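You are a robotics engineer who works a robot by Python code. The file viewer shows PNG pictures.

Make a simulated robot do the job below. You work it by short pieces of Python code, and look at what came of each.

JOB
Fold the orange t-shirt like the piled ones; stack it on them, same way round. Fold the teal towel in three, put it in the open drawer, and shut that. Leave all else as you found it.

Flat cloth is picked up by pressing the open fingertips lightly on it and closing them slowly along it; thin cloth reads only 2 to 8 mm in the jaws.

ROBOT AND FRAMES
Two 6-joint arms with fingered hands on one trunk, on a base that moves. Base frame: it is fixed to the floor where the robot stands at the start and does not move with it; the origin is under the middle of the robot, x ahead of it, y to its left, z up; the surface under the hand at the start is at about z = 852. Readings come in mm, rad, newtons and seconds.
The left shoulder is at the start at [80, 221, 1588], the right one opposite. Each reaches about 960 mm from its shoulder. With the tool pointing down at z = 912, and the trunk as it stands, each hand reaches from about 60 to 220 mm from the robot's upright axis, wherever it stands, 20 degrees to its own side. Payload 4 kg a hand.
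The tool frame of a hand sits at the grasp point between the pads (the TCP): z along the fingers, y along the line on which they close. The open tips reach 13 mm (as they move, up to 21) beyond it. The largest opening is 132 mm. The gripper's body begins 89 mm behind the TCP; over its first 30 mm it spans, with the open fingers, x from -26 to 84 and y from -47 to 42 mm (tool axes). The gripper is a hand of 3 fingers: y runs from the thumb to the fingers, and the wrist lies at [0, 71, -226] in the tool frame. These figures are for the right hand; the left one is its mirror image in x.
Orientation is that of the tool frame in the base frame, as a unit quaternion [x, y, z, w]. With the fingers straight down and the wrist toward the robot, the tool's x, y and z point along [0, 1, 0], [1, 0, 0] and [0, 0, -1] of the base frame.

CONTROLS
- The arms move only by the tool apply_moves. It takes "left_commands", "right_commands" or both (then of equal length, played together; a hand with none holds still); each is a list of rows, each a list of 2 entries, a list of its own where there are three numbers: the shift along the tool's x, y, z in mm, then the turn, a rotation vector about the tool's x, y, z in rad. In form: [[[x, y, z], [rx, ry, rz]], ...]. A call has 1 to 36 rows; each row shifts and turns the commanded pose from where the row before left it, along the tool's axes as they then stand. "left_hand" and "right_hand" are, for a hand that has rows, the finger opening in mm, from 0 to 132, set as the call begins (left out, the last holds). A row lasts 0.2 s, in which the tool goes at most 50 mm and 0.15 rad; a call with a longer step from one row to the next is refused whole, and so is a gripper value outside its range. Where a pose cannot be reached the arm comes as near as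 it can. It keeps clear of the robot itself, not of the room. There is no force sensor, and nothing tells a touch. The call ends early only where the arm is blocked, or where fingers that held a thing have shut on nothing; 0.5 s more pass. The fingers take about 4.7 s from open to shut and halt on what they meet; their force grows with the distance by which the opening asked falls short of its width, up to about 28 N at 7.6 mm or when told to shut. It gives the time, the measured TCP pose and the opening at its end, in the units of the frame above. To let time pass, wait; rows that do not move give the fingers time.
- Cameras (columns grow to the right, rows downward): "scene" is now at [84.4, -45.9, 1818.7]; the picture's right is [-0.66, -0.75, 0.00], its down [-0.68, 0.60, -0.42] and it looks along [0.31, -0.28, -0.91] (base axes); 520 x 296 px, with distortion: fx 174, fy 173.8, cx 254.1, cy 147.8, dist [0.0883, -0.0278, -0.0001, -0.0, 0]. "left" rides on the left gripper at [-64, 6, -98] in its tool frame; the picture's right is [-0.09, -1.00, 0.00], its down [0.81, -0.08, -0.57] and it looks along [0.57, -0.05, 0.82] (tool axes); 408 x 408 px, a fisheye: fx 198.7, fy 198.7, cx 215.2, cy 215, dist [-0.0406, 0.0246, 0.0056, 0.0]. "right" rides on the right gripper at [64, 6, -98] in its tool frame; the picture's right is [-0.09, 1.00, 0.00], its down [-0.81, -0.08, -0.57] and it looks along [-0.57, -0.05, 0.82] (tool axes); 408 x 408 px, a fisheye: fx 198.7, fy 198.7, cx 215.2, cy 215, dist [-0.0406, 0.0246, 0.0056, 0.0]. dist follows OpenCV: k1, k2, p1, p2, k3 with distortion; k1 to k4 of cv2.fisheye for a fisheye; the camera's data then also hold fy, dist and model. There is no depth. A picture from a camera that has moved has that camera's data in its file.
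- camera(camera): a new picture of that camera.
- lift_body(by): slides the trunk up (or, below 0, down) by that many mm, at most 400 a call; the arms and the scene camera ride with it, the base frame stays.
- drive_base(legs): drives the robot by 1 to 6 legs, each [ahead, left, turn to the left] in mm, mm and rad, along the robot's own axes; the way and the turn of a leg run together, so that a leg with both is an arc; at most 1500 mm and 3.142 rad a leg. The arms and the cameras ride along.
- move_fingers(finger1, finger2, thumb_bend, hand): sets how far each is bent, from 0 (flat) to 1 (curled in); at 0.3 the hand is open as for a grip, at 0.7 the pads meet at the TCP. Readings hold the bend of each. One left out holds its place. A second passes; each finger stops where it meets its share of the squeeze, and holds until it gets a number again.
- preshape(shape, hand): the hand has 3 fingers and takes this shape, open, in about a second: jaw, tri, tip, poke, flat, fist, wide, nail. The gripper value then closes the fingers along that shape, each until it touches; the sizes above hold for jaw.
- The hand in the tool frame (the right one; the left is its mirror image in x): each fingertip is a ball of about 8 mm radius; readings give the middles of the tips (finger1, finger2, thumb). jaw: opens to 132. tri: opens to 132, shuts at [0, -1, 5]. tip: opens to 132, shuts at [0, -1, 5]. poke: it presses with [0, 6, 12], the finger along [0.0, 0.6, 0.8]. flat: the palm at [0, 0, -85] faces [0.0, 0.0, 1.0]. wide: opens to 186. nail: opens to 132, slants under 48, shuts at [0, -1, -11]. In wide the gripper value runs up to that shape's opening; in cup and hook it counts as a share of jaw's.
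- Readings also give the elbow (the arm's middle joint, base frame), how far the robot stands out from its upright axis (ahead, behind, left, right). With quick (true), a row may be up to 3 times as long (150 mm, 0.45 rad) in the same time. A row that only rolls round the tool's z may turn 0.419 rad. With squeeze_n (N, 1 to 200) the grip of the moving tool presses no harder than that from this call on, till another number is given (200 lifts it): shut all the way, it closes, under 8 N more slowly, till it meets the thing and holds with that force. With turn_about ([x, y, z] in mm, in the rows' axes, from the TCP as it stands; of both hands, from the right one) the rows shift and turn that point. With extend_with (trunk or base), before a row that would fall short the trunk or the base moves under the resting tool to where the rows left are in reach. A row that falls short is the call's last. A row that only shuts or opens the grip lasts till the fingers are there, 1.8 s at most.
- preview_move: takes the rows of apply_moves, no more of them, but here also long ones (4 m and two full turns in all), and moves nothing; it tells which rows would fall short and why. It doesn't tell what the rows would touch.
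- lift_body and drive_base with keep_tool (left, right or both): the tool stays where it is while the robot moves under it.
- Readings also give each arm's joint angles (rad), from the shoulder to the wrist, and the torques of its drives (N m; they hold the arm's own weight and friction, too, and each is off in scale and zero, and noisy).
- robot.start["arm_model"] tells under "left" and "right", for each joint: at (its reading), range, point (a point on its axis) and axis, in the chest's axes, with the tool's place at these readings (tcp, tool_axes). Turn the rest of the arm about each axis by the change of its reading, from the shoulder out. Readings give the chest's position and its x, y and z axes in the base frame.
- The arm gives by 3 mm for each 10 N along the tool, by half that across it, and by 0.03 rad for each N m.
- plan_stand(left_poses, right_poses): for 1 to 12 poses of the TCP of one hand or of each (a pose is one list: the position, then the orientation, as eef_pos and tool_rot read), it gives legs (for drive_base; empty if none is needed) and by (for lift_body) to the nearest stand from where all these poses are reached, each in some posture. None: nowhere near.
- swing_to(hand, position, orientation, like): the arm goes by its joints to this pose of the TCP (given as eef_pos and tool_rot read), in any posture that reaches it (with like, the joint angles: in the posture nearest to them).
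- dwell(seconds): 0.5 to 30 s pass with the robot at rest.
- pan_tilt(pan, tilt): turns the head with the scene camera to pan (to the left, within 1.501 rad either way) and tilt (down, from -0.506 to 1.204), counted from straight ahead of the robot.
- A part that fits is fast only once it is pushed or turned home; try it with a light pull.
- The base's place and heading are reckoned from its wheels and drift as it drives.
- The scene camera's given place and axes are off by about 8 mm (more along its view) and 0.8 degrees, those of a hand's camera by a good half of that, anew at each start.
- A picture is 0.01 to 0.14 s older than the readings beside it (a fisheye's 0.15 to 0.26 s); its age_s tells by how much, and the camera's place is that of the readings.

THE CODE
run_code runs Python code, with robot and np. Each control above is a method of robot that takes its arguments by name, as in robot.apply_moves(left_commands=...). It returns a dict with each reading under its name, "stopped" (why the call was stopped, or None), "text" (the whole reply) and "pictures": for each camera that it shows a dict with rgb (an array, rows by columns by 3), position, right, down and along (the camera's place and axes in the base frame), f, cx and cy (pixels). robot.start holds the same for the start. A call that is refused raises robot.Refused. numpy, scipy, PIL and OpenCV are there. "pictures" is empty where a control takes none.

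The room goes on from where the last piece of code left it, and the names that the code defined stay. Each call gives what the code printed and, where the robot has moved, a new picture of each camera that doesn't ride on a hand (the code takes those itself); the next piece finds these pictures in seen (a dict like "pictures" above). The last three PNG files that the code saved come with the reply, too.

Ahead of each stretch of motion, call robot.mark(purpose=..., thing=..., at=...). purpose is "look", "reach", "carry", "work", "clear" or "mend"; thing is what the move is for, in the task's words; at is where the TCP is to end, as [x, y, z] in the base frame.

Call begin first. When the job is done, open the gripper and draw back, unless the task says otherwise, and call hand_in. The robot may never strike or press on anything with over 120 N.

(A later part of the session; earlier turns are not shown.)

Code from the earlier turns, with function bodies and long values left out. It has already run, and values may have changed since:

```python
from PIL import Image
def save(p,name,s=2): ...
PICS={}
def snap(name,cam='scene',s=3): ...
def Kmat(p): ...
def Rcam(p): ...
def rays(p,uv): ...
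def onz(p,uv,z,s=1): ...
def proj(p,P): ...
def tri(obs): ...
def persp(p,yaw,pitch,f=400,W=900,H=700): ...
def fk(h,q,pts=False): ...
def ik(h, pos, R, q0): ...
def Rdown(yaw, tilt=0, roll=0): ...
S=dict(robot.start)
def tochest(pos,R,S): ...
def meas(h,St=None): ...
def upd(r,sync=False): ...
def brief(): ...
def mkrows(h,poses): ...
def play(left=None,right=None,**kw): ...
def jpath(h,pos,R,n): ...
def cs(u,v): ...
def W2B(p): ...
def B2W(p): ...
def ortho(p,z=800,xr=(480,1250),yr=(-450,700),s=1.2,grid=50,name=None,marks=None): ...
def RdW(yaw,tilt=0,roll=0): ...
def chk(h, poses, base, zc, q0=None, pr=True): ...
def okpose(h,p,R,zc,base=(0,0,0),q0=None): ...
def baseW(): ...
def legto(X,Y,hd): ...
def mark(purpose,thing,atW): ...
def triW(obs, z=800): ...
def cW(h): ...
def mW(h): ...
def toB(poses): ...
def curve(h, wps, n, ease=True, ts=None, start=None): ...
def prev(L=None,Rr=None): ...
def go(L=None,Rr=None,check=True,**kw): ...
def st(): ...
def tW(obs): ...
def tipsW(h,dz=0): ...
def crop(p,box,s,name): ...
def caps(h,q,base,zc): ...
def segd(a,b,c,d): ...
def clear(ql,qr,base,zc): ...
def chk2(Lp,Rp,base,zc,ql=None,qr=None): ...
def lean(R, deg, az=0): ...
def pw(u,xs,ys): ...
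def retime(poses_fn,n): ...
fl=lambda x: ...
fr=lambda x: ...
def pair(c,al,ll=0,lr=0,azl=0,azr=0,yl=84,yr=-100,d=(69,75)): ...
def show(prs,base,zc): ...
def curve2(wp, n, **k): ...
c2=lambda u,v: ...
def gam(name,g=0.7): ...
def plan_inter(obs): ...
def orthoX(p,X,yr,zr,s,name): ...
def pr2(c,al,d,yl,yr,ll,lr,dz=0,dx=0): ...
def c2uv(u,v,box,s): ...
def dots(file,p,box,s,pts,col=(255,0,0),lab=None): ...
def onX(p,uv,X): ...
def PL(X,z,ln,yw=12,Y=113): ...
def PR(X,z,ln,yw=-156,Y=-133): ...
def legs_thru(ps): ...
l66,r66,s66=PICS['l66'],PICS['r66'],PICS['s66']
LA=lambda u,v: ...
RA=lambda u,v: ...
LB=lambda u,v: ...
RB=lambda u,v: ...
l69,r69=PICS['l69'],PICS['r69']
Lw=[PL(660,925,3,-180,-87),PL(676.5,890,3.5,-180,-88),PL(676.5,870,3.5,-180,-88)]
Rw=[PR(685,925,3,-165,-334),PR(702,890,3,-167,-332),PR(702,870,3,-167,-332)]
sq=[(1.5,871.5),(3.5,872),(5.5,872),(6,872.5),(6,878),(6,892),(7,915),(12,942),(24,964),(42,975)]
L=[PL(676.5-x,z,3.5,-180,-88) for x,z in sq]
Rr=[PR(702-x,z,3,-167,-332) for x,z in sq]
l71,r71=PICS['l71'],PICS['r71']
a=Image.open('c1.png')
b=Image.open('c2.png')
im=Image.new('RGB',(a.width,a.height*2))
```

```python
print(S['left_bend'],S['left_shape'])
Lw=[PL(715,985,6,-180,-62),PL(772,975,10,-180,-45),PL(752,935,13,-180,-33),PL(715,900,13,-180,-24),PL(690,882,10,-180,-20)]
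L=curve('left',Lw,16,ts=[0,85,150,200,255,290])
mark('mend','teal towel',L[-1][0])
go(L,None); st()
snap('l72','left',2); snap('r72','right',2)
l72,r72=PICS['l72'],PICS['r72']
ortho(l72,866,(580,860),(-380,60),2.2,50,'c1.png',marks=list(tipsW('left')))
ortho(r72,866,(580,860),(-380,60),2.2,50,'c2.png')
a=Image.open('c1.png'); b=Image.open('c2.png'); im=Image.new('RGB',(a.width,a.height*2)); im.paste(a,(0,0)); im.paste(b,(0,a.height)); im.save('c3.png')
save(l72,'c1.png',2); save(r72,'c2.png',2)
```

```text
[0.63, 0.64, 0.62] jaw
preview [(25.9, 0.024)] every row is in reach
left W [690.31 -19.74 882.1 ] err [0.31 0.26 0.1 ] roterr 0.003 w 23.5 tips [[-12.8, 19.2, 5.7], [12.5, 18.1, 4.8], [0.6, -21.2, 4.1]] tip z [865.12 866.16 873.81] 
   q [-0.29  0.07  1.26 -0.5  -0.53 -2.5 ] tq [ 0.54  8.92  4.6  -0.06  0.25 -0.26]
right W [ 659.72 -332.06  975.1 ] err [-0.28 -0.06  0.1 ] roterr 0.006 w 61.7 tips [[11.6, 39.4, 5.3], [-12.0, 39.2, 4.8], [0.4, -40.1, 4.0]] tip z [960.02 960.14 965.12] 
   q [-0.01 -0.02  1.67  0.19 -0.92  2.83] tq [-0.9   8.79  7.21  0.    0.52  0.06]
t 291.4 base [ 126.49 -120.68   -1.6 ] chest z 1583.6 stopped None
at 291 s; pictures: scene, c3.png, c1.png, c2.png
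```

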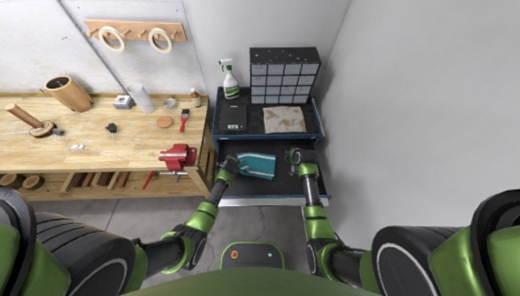

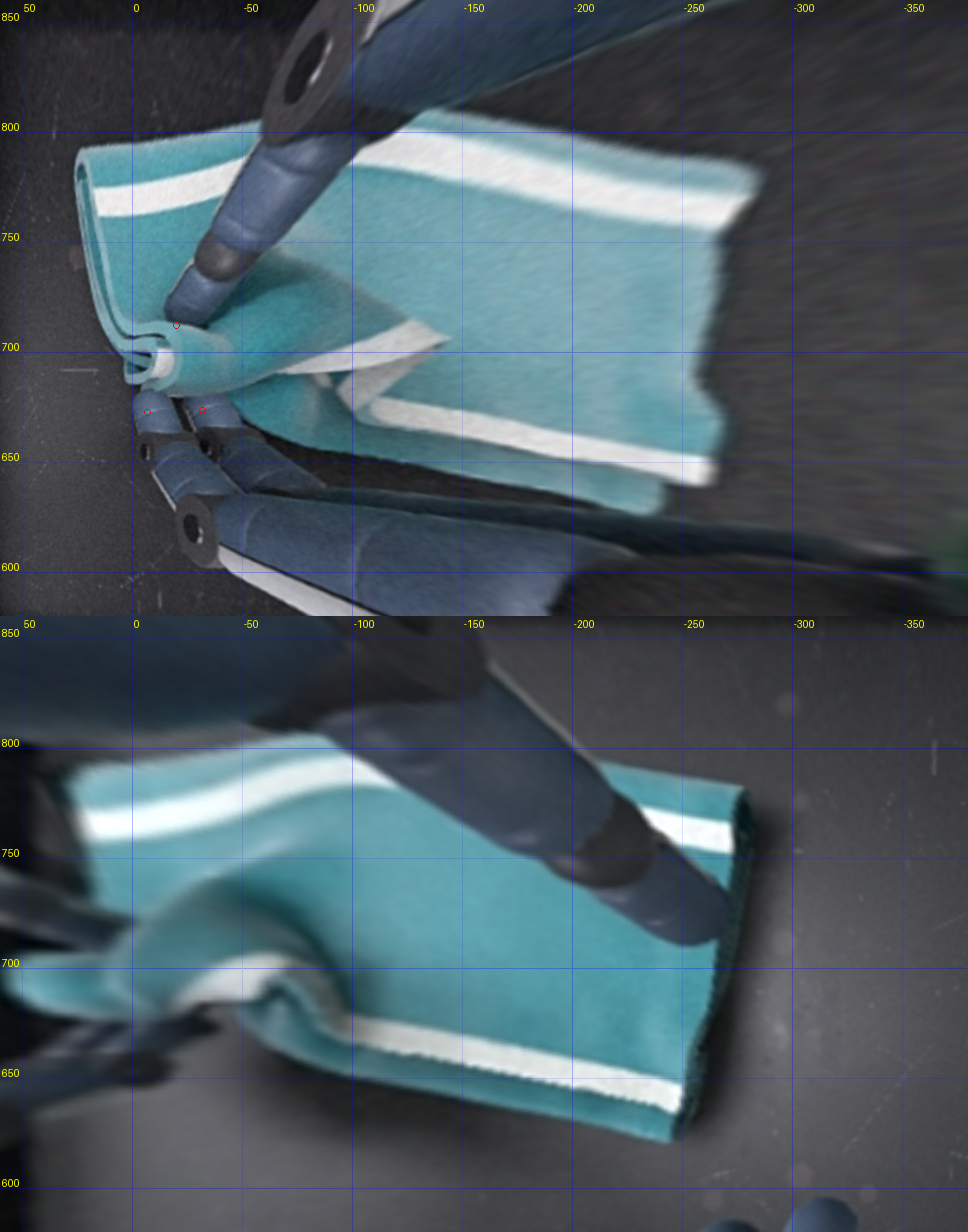

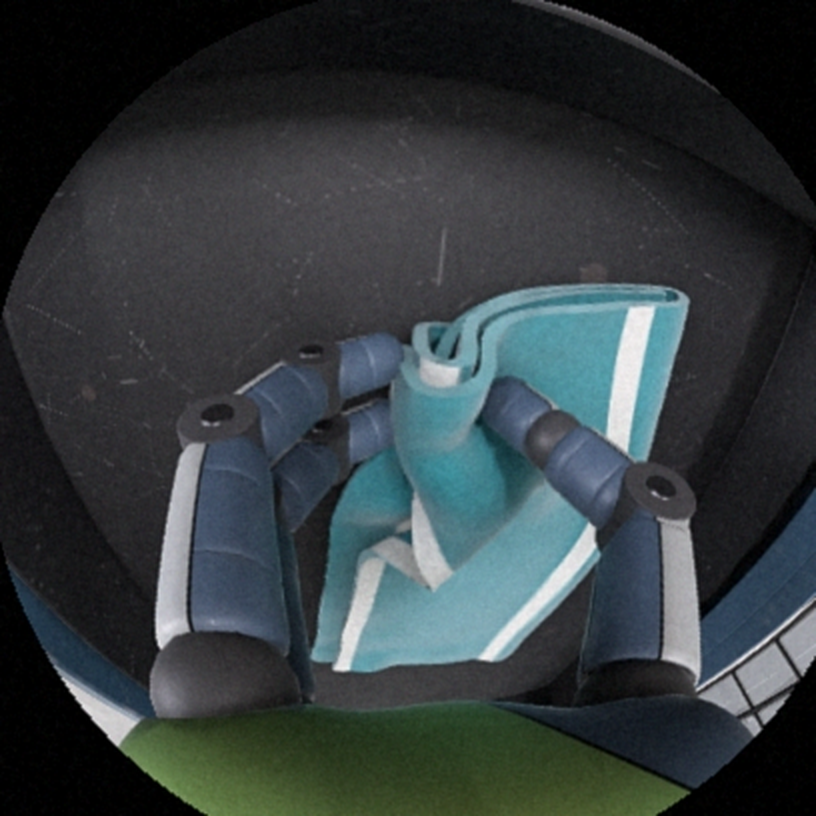

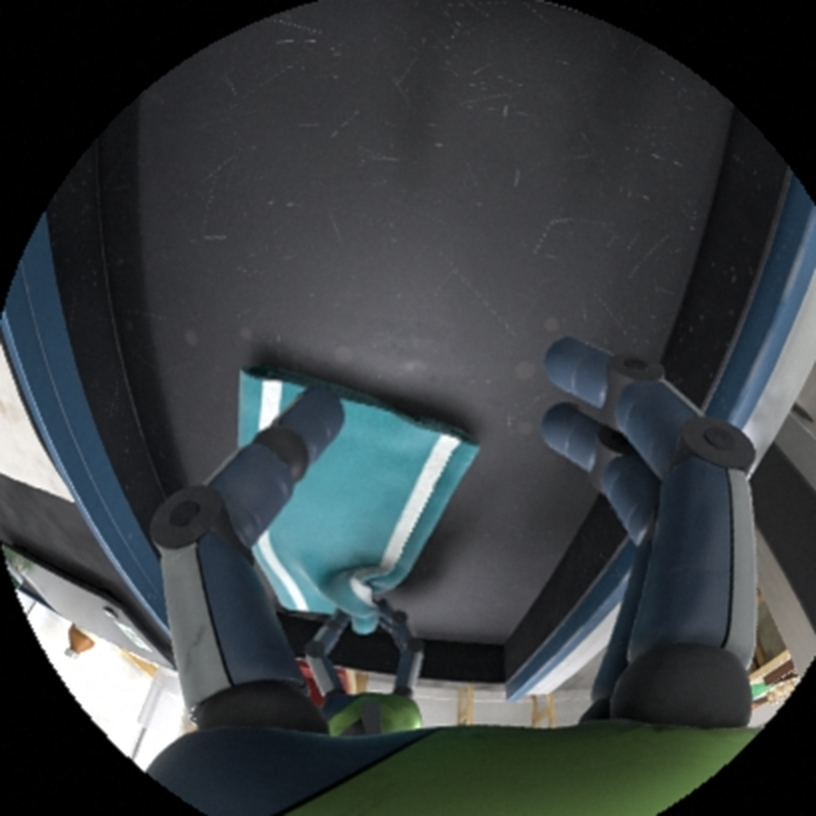

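```python
Lw=[PL(702,892,10,-184,-2),PL(708,889,10,-188,16),PL(702,881,9,-189,20)]
L=curve('left',Lw,7,ts=[0,24,44,56])
mark('mend','teal towel',L[-1][0])
go(L,None); st()
def look(k,xr=(580,880),yr=(-340,100)):
    snap('l%d'%k,'left',2); snap('r%d'%k,'right',2)
    l,r=PICS['l%d'%k],PICS['r%d'%k]
    ortho(l,866,xr,yr,2.2,50,'c1.png',marks=list(tipsW('left')))
    ortho(r,866,xr,yr,2.2,50,'c2.png',marks=list(tipsW('right')))
    a=Image.open('c1.png'); b=Image.open('c2.png'); im=Image.new('RGB',(a.width,a.height*2)); im.paste(a,(0,0)); im.paste(b,(0,a.height)); im.save('c3.png')
    save(l,'c1.png',2); save(r,'c2.png',2)
look(73)
```

```text
preview [(10.5, 0.034)] left hand would fall short: row 7 (row 7: joint 6 at its end (1 is at the shoulder); short by 7.0 mm and 0.017 rad; no clear posture reaches the last pose from here; it does with the base 100.0 mm ahead and 0.0 to the left; it does with the tool turned by [-0.122, -0.227, 0.0] rad about the base axes; with extend_with the robot looks for a place from which the rows are in reach)
left fingertips at the last pose, as now bent (base frame): [[665.0, -173.0, 874.0], [655.0, -195.0, 873.0], [696.0, -202.0, 881.0]]
Traceback (most recent call last):
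  File "code136", line 4, in <module>
    go(L,None); st()
    ~~^^^^^^^^
  File "code18", line 30, in go
    if check and not prev(L,Rr): raise RuntimeError('not reachable')
                                 ^^^^^^^^^^^^^^^^^^^^^^^^^^^^^^^^^^^
RuntimeError: not reachable
at 291 s; pictures: scene
```

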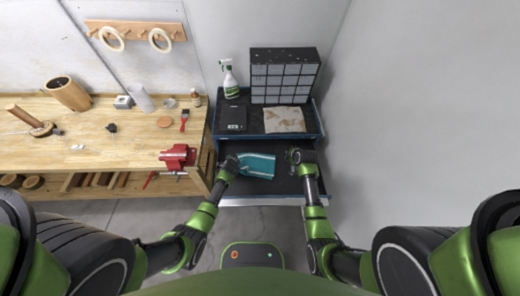

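```python
def look(k,xr=(580,880),yr=(-340,100)):
    snap('l%d'%k,'left',2); snap('r%d'%k,'right',2)
    l,r=PICS['l%d'%k],PICS['r%d'%k]
    ortho(l,866,xr,yr,2.2,50,'c1.png',marks=list(tipsW('left')))
    ortho(r,866,xr,yr,2.2,50,'c2.png',marks=list(tipsW('right')))
    a=Image.open('c1.png'); b=Image.open('c2.png'); im=Image.new('RGB',(a.width,a.height*2)); im.paste(a,(0,0)); im.paste(b,(0,a.height)); im.save('c3.png')
    save(l,'c1.png',2); save(r,'c2.png',2)
Lw=[PL(700,892,10,-182,-2),PL(705,889,10,-184,16),PL(699,881,9,-185,20)]
L=curve('left',Lw,7,ts=[0,24,44,56])
mark('mend','teal towel',L[-1][0])
go(L,None); st()
look(73)
```

```text
preview [(10.2, 0.017)] every row is in reach
left W [698.79  19.93 881.5 ] err [-0.21 -0.07  0.5 ] roterr 0.002 w 23.5 tips [[-12.8, 19.2, 5.7], [12.5, 18.1, 4.8], [0.6, -21.2, 4.1]] tip z [865.06 865.74 872.76] 
   q [-0.17  0.07  1.26 -0.2  -0.48 -2.91] tq [ 0.81  8.9   5.34  0.1   0.33 -0.33]
right W [ 659.62 -332.09  975.1 ] err [-0.38 -0.09  0.1 ] roterr 0.006 w 61.7 tips [[11.6, 39.4, 5.3], [-12.0, 39.2, 4.8], [0.4, -40.1, 4.0]] tip z [960.02 960.14 965.12] 
   q [-0.01 -0.02  1.67  0.19 -0.92  2.83] tq [-1.11  8.98  7.03  0.01  0.46  0.  ]
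t 293.2 base [ 126.49 -120.68   -1.6 ] chest z 1583.6 stopped None
at 293 s; pictures: scene, c3.png, c1.png, c2.png
```

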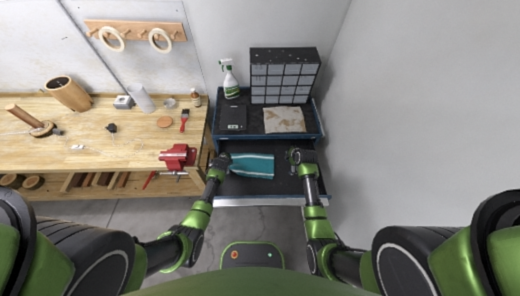

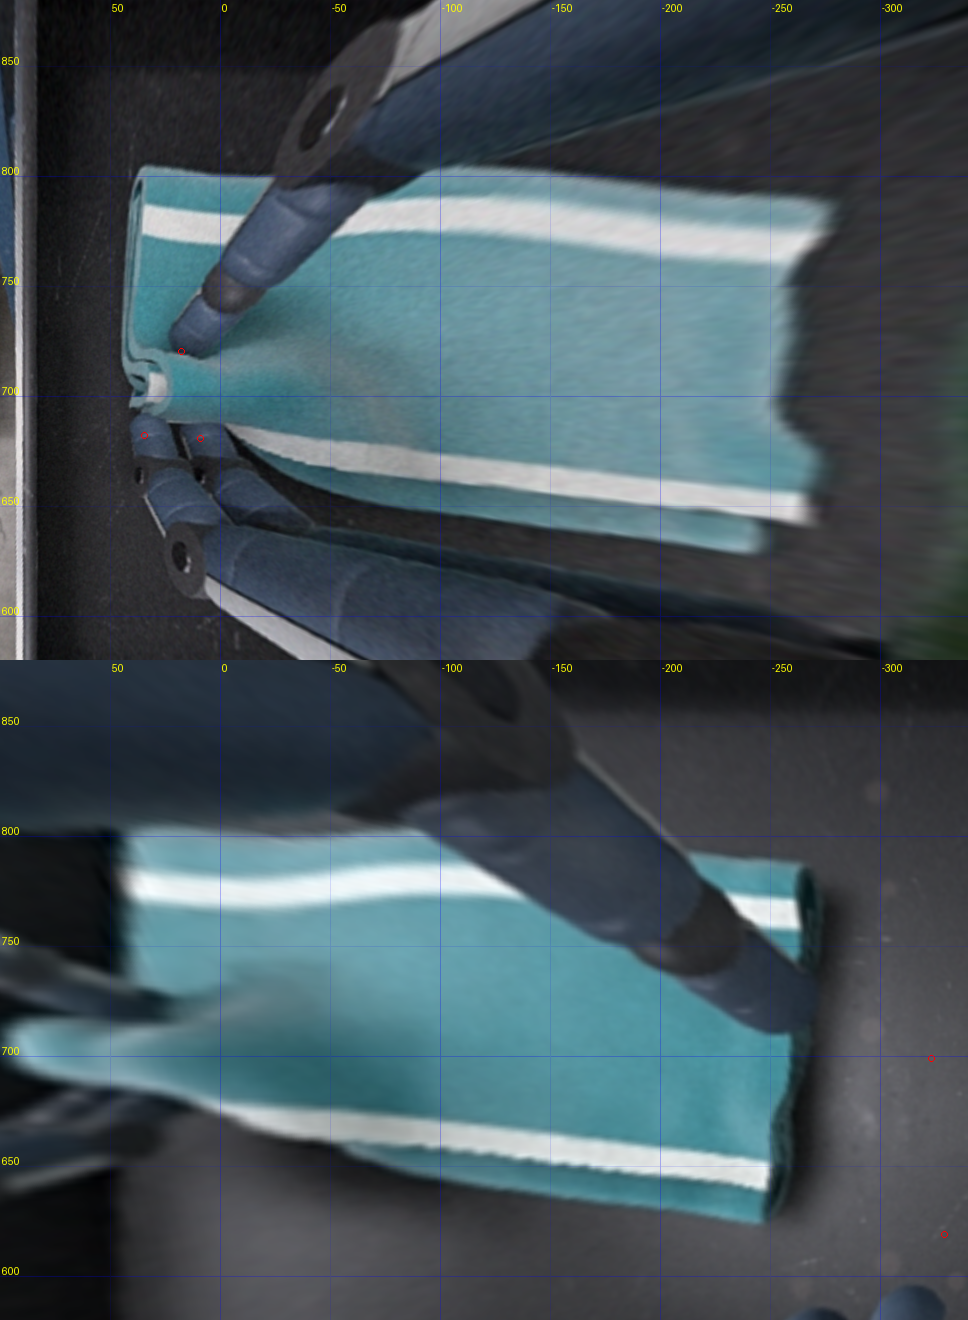

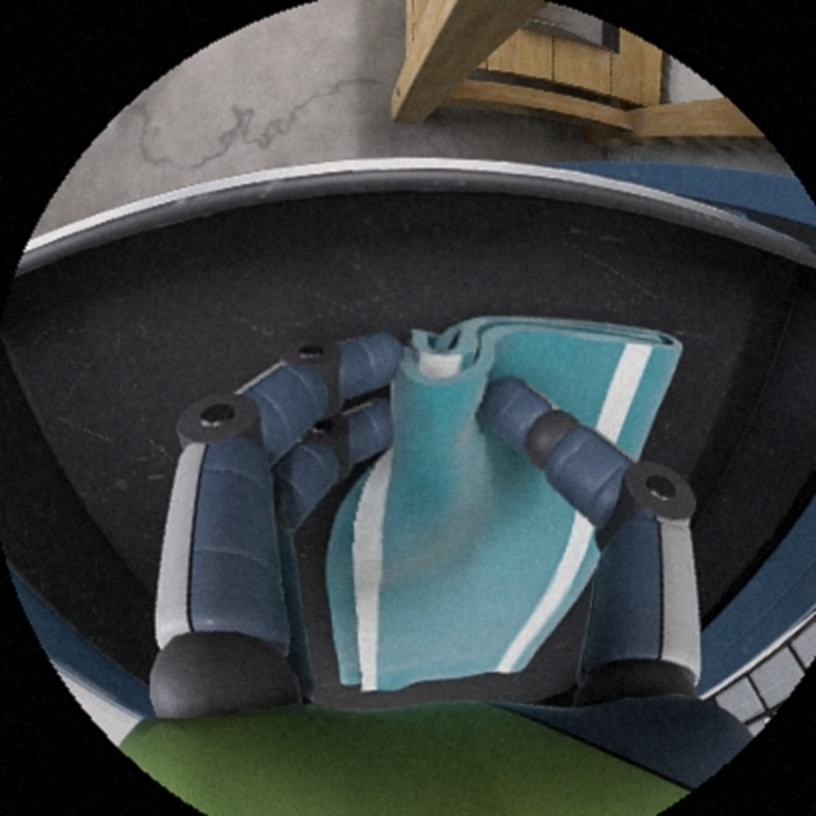

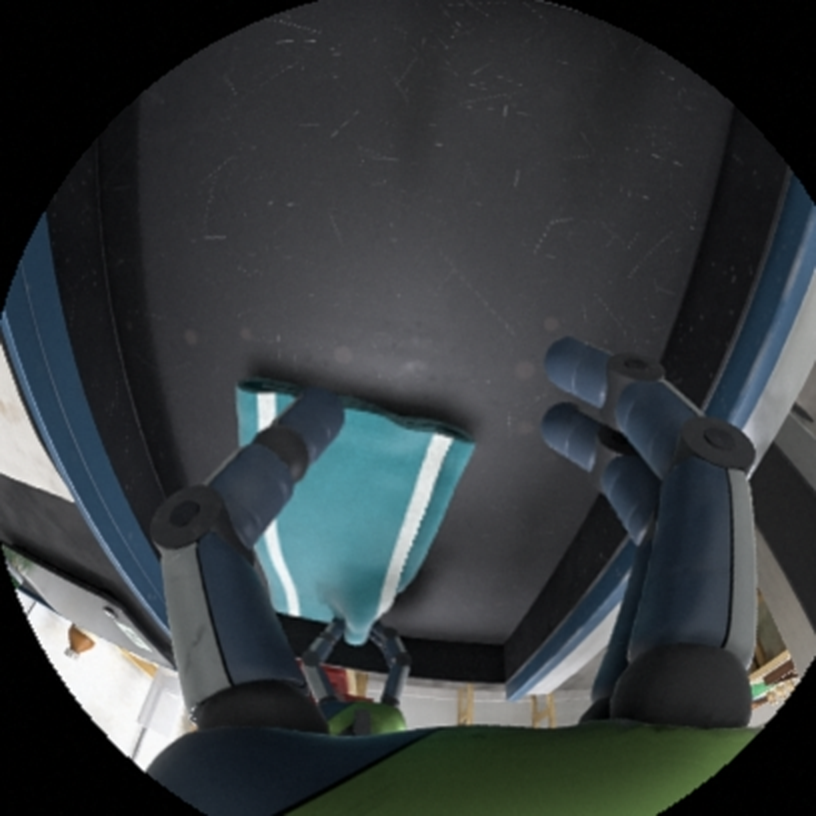

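```python
sq=[(1.5,884,9),(4.5,886,8.5),(8,887,8),(11.5,887,7),(15,887,6),(18.5,887,5),(22,887,4),(25,887,4),(27,887,4),(28,887,4)]
L=[PL(699-x,z,l,-185,20+0.07*x) for x,z,l in sq]
mark('mend','teal towel',L[-1][0])
go(L,None,left_hand=80); st()
look(74)
```

```text
preview [(3.6, 0.017)] every row is in reach
left W [671.4  22.  886.9] err [ 0.4   0.04 -0.1 ] roterr 0.004 w 79.8 tips [[-12.0, 47.9, 5.6], [11.8, 47.5, 5.9], [0.1, -48.0, 4.2]] tip z [869.92 869.59 878.14] 
   q [-0.16  0.03  1.35 -0.13 -0.61 -2.97] tq [-0.2   8.64  5.92  0.01  0.57 -0.25]
right W [ 659.69 -331.96  975.1 ] err [-0.31  0.04  0.1 ] roterr 0.006 w 61.7 tips [[11.6, 39.4, 5.3], [-12.0, 39.2, 4.8], [0.4, -40.1, 4.0]] tip z [960.02 960.14 965.12] 
   q [-0.01 -0.02  1.67  0.19 -0.92  2.83] tq [-1.49  8.93  6.74 -0.03  0.52 -0.01]
t 295.5 base [ 126.49 -120.68   -1.6 ] chest z 1583.6 stopped None
at 295 s; pictures: scene, c3.png, c1.png, c2.png
```

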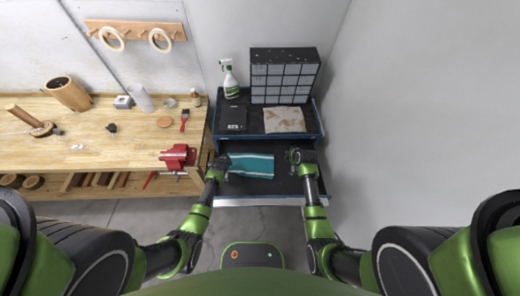

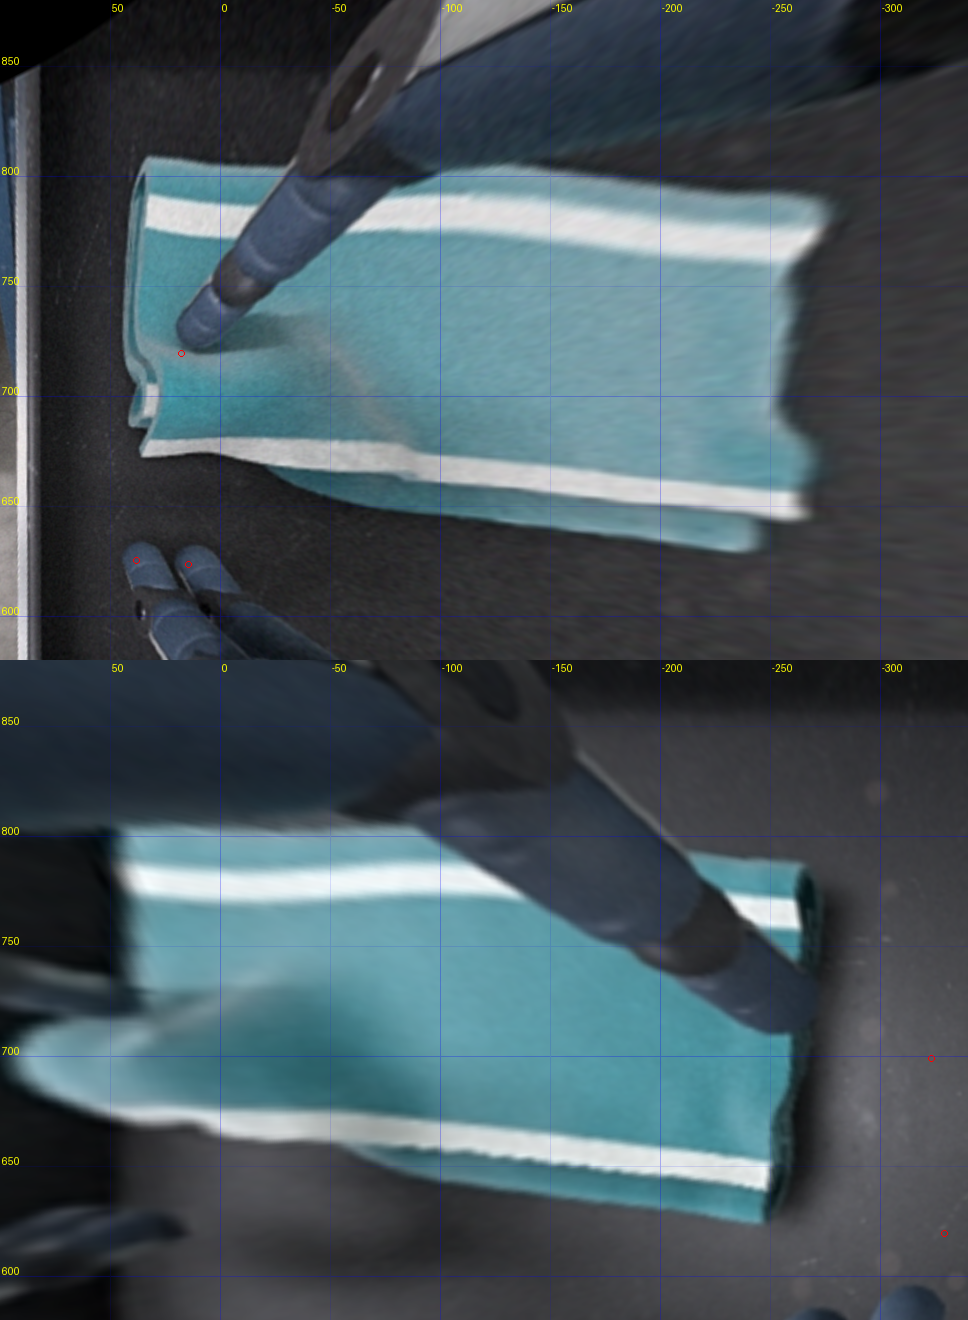

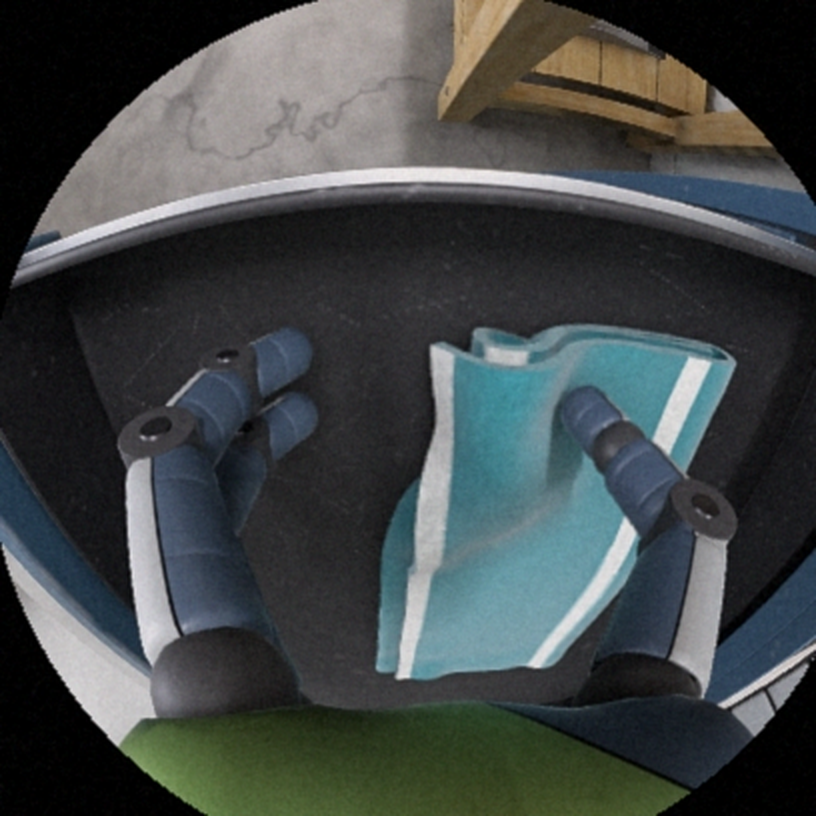

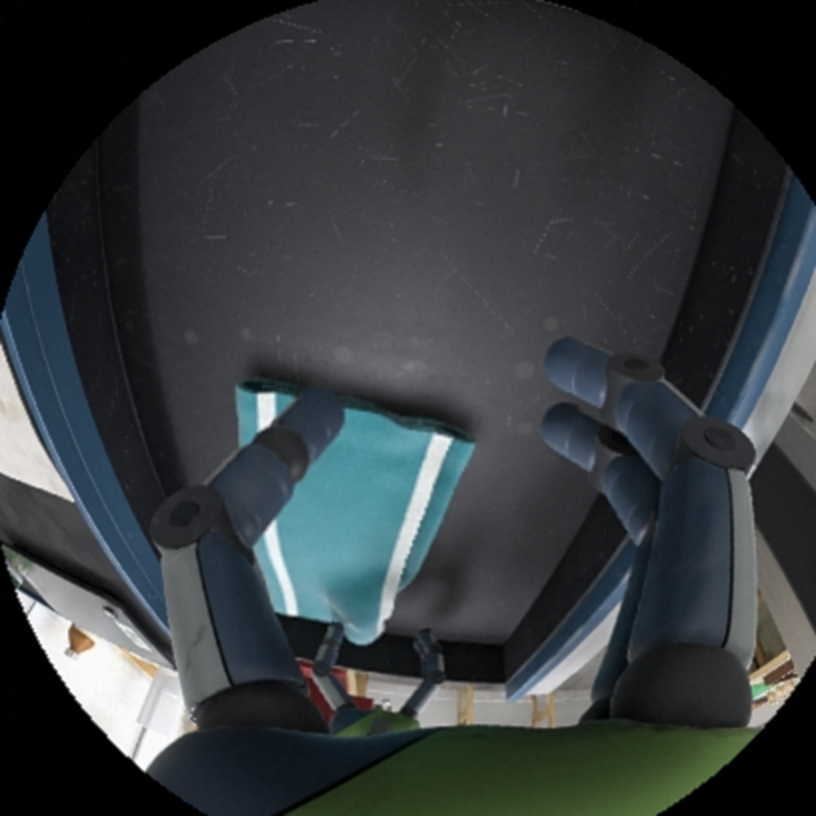

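```python
seq=[(678,17,891,-2),(685,12,894,-8),(690,8,893,-13),(691,7,889,-14),(692,7,886.7,-14),(697,7,886.7,-14),(704,7,886.7,-14),(712,7,886.7,-14),(719,7,886.7,-14),(723,7,887,-14),(723,7,894,-14),(720,7,912,-12),(712,7,936,-8)]
yaws=np.interp(range(len(seq)),[0,3,20],[-183,-178,-178])
L=[PL(x,z,l,yw,y) for (x,y,z,l),yw in zip(seq,yaws)]
mark('mend','teal towel',L[-1][0])
go(L,None); st()
look(75)
```

```text
preview [(25.3, 0.11)] every row is in reach
left W [711.33   7.74 936.1 ] err [-0.67  0.74  0.1 ] roterr 0.006 w 80.3 tips [[-12.0, 47.9, 5.6], [11.8, 47.5, 5.9], [0.7, -50.1, 3.8]] tip z [929.05 928.59 917.59] 
   q [-0.18  0.24  1.27 -0.15 -0.96 -2.86] tq [-0.07 12.41  5.8  -0.01  0.42 -0.1 ]
right W [ 659.5  -332.02  975.1 ] err [-0.5  -0.02  0.1 ] roterr 0.006 w 61.7 tips [[11.6, 39.4, 5.3], [-12.0, 39.2, 4.8], [0.4, -40.1, 4.0]] tip z [960.02 960.14 965.12] 
   q [-0.01 -0.02  1.67  0.19 -0.92  2.83] tq [-1.43  9.25  6.74 -0.03  0.58  0.05]
t 298.6 base [ 126.49 -120.68   -1.6 ] chest z 1583.6 stopped None
at 299 s; pictures: scene, c3.png, c1.png, c2.png
```

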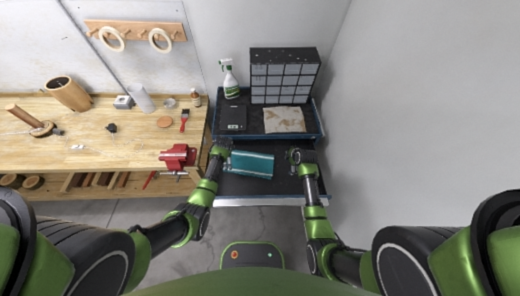

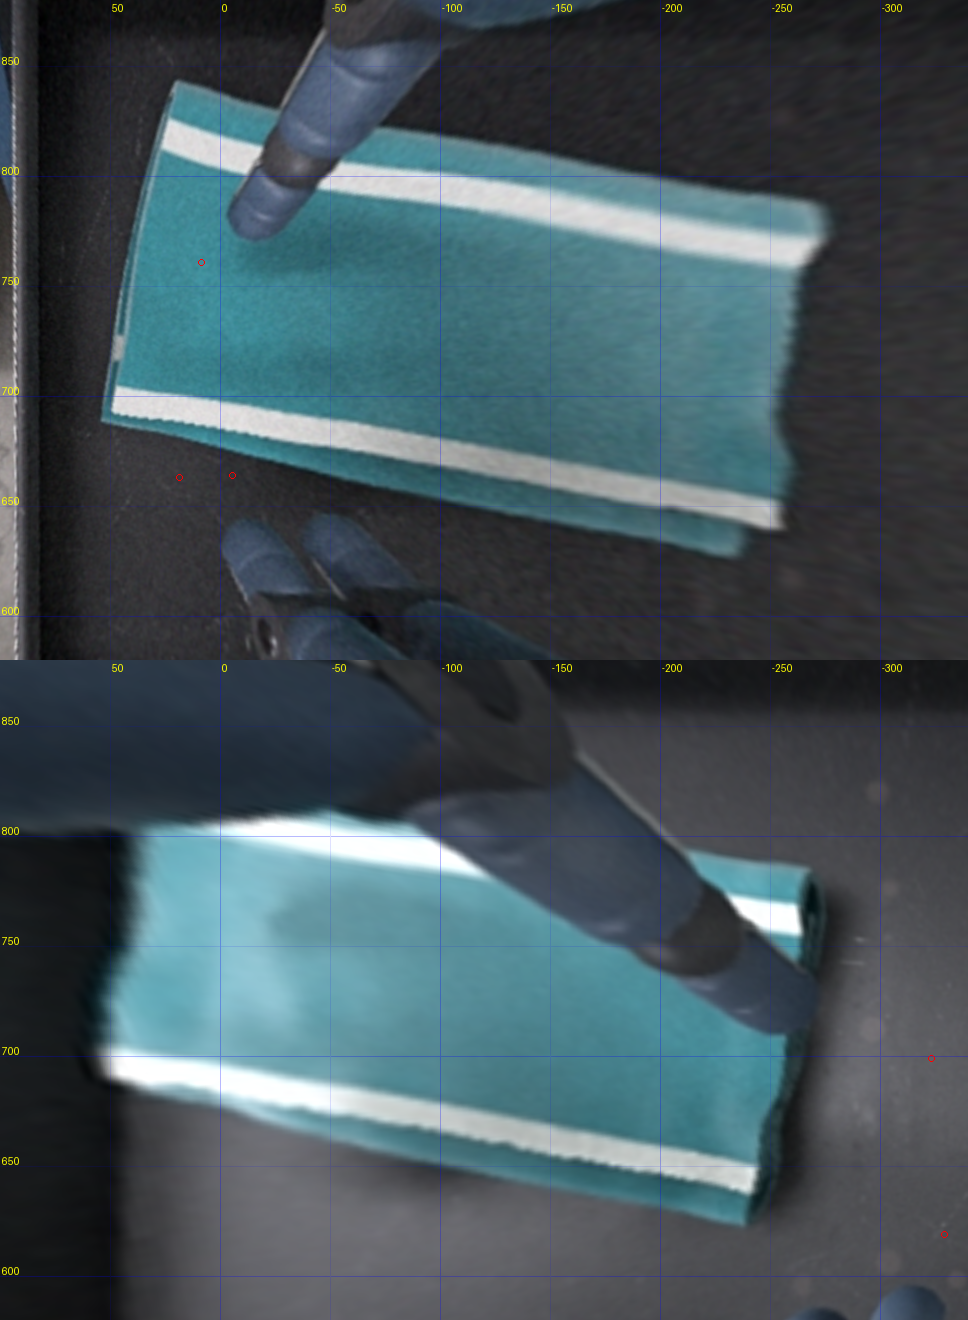

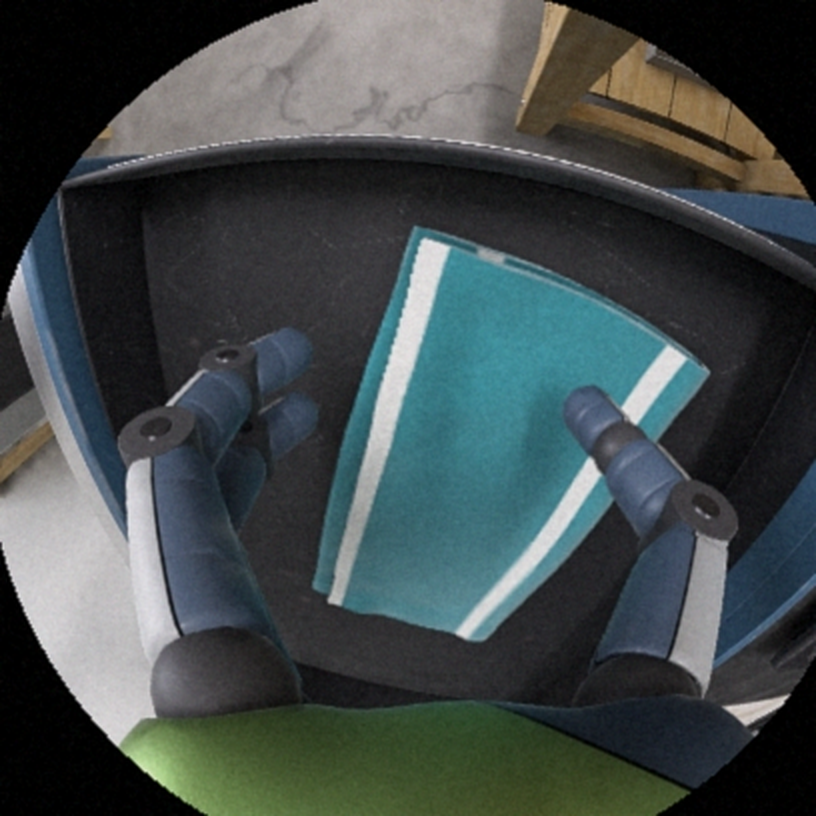

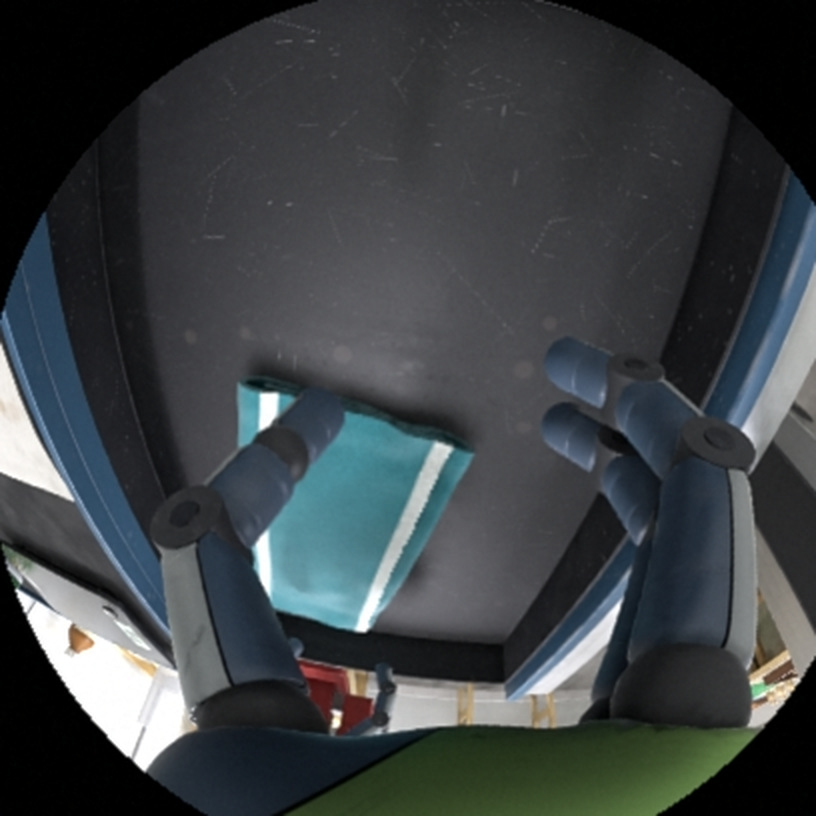

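```python
ql=np.array(S['left_joint angles']); qr=np.array(S['right_joint angles']); zc=S['chest position'][2]; bw=baseW()
Rw=[PR(560,990,10,-138,-310),PR(455,982,20,-108,-275),PR(418,945,25,-94,-258),PR(420,912,26,-90,-252)]
Lw=[PL(690,1000,-2,-174,15),PL(620,1055,5,-168,30),PL(560,1075,8,-165,40)]
Rr=curve('right',Rw,15,ts=[0,110,220,285,330]); L=curve('left',Lw,15)
push=[PR(x,912,26,-90,-252) for x in (520,620,720,820)]
a,b=chk2(L[::3]+[L[-1]]*5,Rr[::3]+Rr[-1:]+push,bw,zc,ql,qr); prev(L,Rr)
```

```text
[710.   8. 946.] [-0.18  0.25  1.28 -0.17 -0.98 -2.84] 0 | [ 648. -330.  978.] [-0.01 -0.04  1.69  0.25 -0.93  2.75] 0 (238, 'wr', 'lk')
[698.  13. 985.] [-0.18  0.17  1.5  -0.21 -1.06 -2.8 ] 0 | [ 594. -319.  988.] [ 0.01 -0.2   1.86  0.46 -0.98  2.39] 0 (240, 'wr', 'lk')
[ 669.   20. 1024.] [-0.2   0.05  1.74 -0.26 -1.13 -2.74] 0 | [ 519. -298.  989.] [ 0.02 -0.41  2.01  0.67 -1.03  1.92] 0 (246, 'wr', 'lk')
[ 622.   30. 1054.] [-0.23 -0.11  1.98 -0.34 -1.17 -2.65] 0 | [ 446. -271.  979.] [-0.04 -0.61  2.08  0.79 -1.04  1.46] 0 (255, 'wr', 'lk')
[ 580.   37. 1070.] [-0.26 -0.23  2.13 -0.39 -1.18 -2.59] 0 | [ 418. -256.  935.] [-0.16 -0.65  1.96  0.83 -0.93  1.2 ] 0 (275, 'wr', 'lk')
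[ 560.   40. 1075.] [-0.27 -0.29  2.19 -0.42 -1.17 -2.55] 0 | [ 420. -252.  912.] [-0.18 -0.62  1.87  0.84 -0.9   1.13] 0 (271, 'fi', 'cam')
[ 560.   40. 1075.] [-0.27 -0.29  2.19 -0.42 -1.17 -2.55] 0 | [ 520. -252.  912.] [-0.11 -0.37  1.74  0.8  -1.02  1.18] 0 (238, 'fi', 'lk')
[ 560.   40. 1075.] [-0.27 -0.29  2.19 -0.42 -1.17 -2.55] 0 | [ 620. -252.  912.] [-0.09 -0.12  1.52  0.79 -1.07  1.19] 0 (232, 'fi', 'lk')
[ 560.   40. 1075.] [-0.27 -0.29  2.19 -0.42 -1.17 -2.55] 0 | [ 720. -252.  912.] [-0.07  0.16  1.21  0.81 -1.05  1.15] 0 (256, 'fi', 'lk')
[ 560.   40. 1075.] [-0.27 -0.29  2.19 -0.42 -1.17 -2.55] 0 | [ 820. -252.  912.] [-0.06  0.54  0.63  0.91 -0.93  0.96] 0 (225, 'wr', 'el')
preview [(19.6, 0.033), (29.8, 0.138)] every row is in reach
at 299 s; pictures: scene
```

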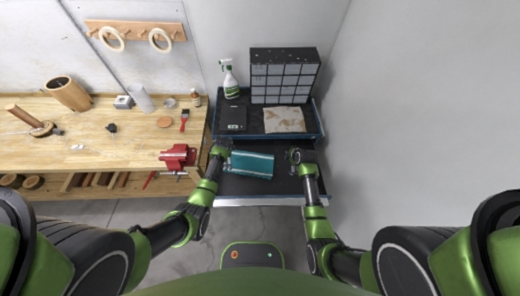

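```python
mark('reach','drawer',Rr[-1][0])
go(L,Rr,right_hand=0); st()
snap('r76','right',2); snap('l76','left',2); snap('s76','scene',3)
```

```text
preview [(19.6, 0.033), (29.8, 0.138)] every row is in reach
left W [ 559.36   40.19 1075.5 ] err [-0.64  0.19  0.5 ] roterr 0.005 w 80.3 tips [[-12.0, 47.9, 5.6], [11.8, 47.5, 5.9], [0.7, -50.1, 3.8]] tip z [1054.98 1055.51 1070.65] 
   q [-0.28 -0.31  2.21 -0.42 -1.17 -2.54] tq [ 0.68  3.11  5.25 -0.24  0.57 -0.2 ]
right W [ 418.81 -252.24  912.  ] err [-1.19 -0.24 -0.  ] roterr 0.004 w 0.0 tips [[11.7, 2.6, 5.3], [-11.7, 4.4, 4.1], [-0.3, -3.6, 1.7]] tip z [904.35 895.22 902.33] 
   q [-0.19 -0.64  1.89  0.84 -0.89  1.14] tq [-1.54 -3.    6.17  0.37  0.13 -0.06]
t 302.9 base [ 126.49 -120.68   -1.6 ] chest z 1583.6 stopped None
at 303 s; pictures: scene, r76.png, l76.png, s76.png
```

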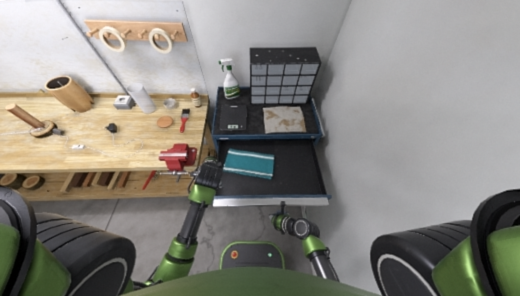

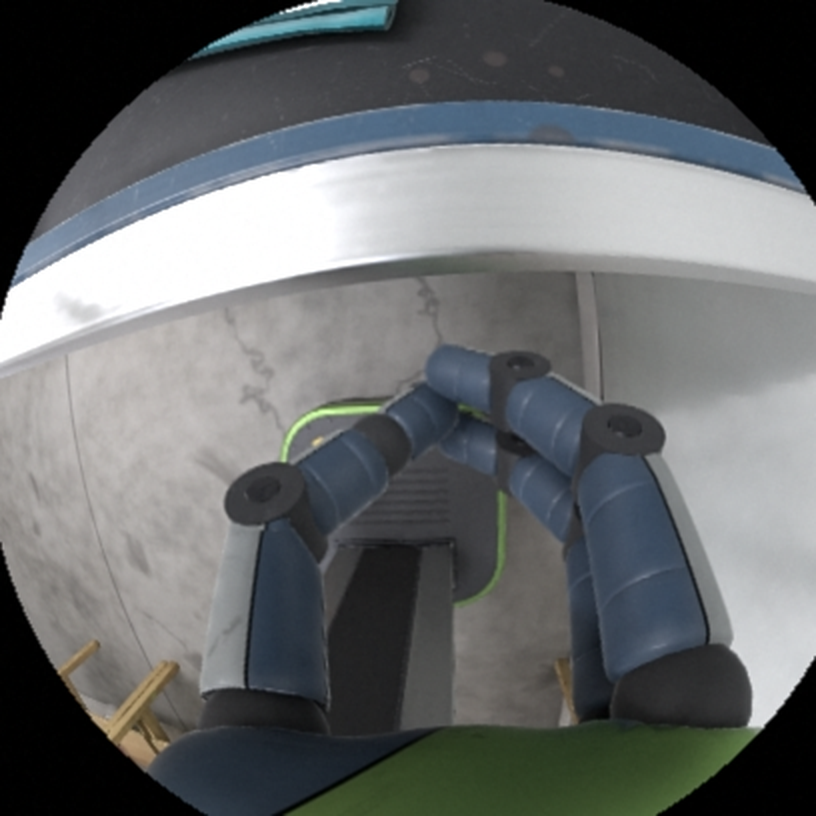

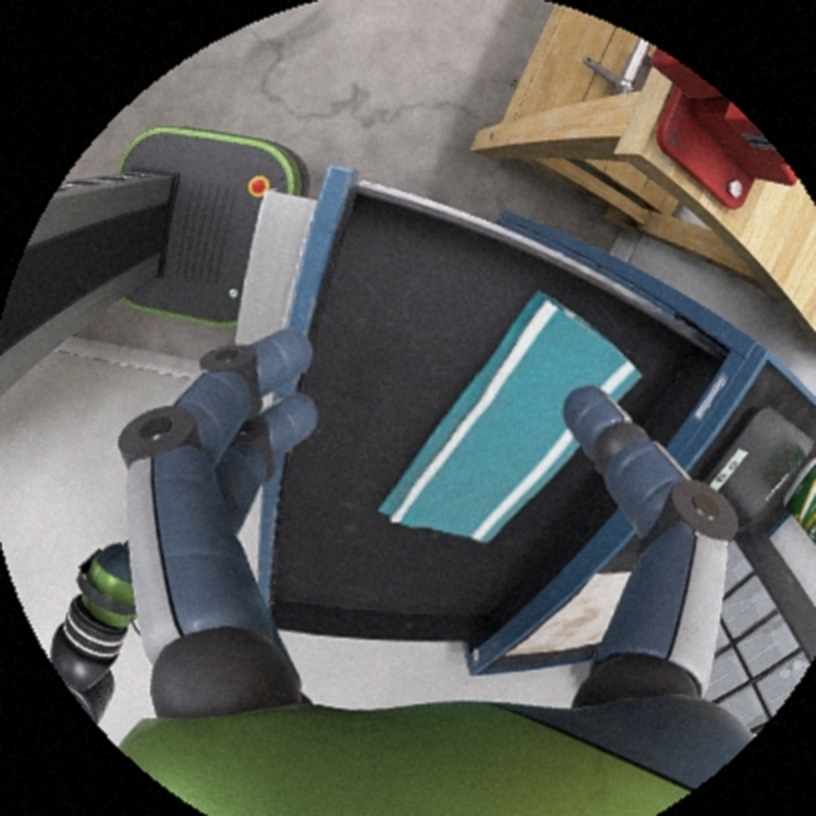

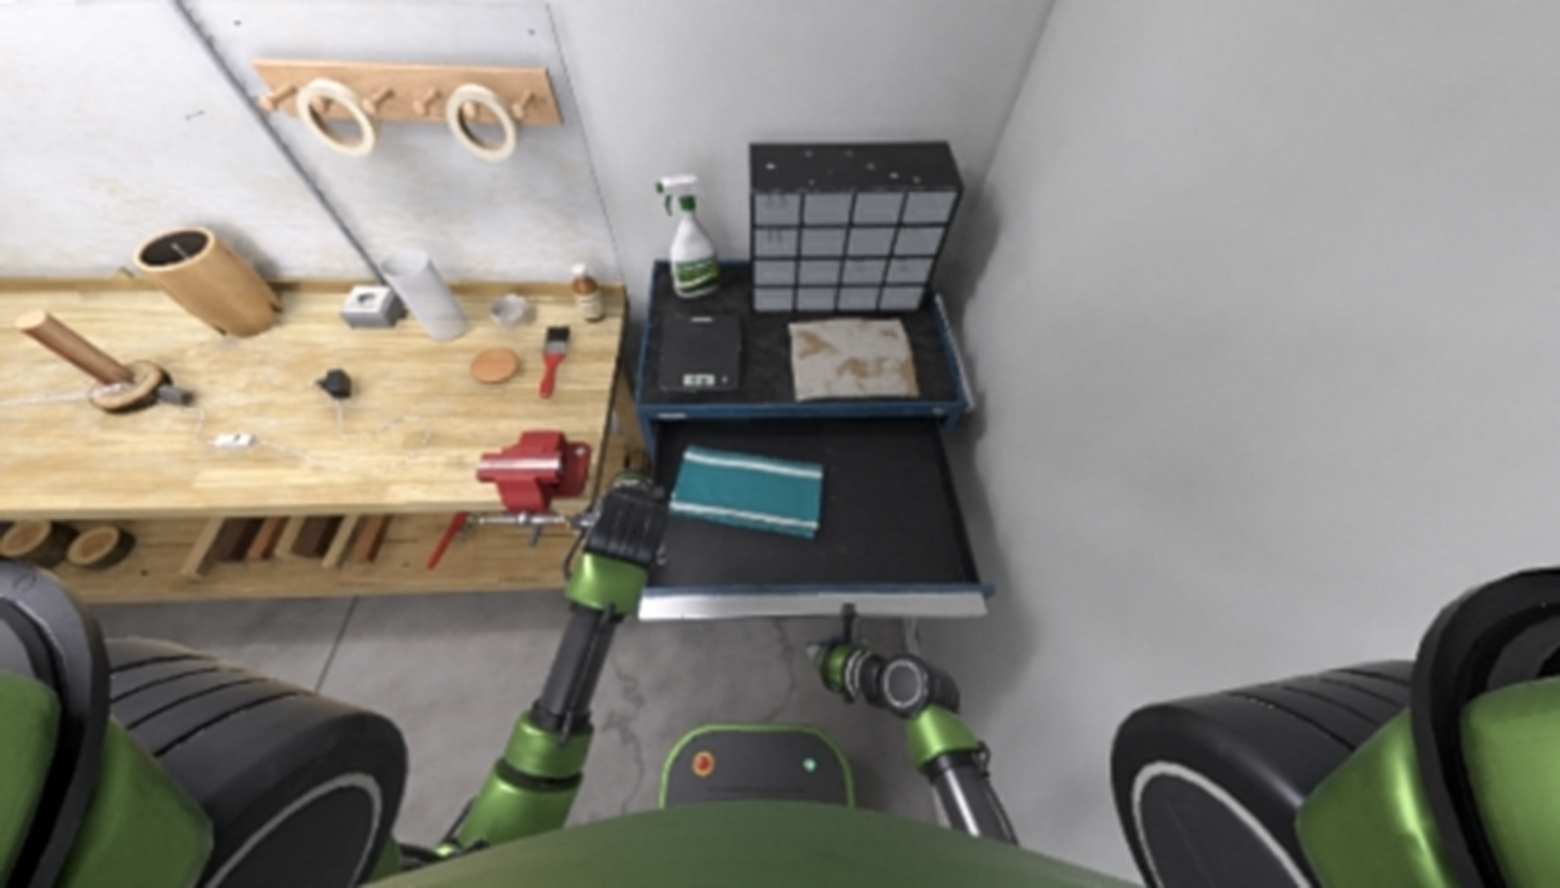

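```python
r76,l76=PICS['r76'],PICS['l76']
print('cam',B2W(np.array(r76['position'])))
for nm,uv in (('panel inner top',(450,102)),('panel outer top',(450,135)),('handle root',(450,145)),('handle top front',(450,254)),('handle bottom front',(450,274))):
    print(nm,[np.round(B2W(onz(r76,uv,z,2)[0])).tolist() for z in (900,910,920,930)])
print('handle L tip',tW([(l76,(264,192),2),LA(70,103),RB(762,654)]))
print('panel L outer',tW([(l76,(332,166),2),LA(176,30),RB(693,668)]))
print('panel L inner',tW([(l76,(353,170),2),LA(216,30),RB(673,668)]))
print('cab FL top',tW([(l76,(762,347),2),(PICS['r69'],(165,664),2)]))
print('cab FR top',tW([(l76,(472,674),2),(PICS['s76'],(963,402),3)]))
print('label',tW([(l76,(707,398),2),(l66,(760,177),2),(PICS['r69'],(156,627),2)]))
crop(l76,(230,80,400,230),6,'c1.png'); gam('c1.png',0.6)
```

```text
cam [ 432.99 -257.31 1028.2 ]
panel inner top [[535.0, -268.0, 900.0], [527.0, -267.0, 910.0], [519.0, -266.0, 920.0], [511.0, -266.0, 930.0]]
panel outer top [[519.0, -266.0, 900.0], [512.0, -266.0, 910.0], [505.0, -265.0, 920.0], [499.0, -264.0, 930.0]]
handle root [[514.0, -266.0, 900.0], [508.0, -265.0, 910.0], [501.0, -265.0, 920.0], [495.0, -264.0, 930.0]]
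handle top front [[470.0, -262.0, 900.0], [467.0, -262.0, 910.0], [464.0, -261.0, 920.0], [462.0, -261.0, 930.0]]
handle bottom front [[463.0, -261.0, 900.0], [461.0, -261.0, 910.0], [459.0, -261.0, 920.0], [456.0, -260.0, 930.0]]
handle L tip (array([461.43,  73.73, 924.59]), [1.0, 2.4, 3.3])
panel L outer (array([496.26,  98.22, 923.36]), [1.7, 2.3, 3.6])
panel L inner (array([508.73,  98.24, 923.97]), [1.9, 3.0, 4.8])
cab FL top (array([869.15, 122.43, 960.19]), [1.2, 1.2])
cab FR top (array([ 875.92, -545.91,  963.41]), [1.0, 1.0])
label (array([869.08,  49.19, 938.84]), [2.8, 3.7, 1.0])
at 303 s; pictures: c1.png
```

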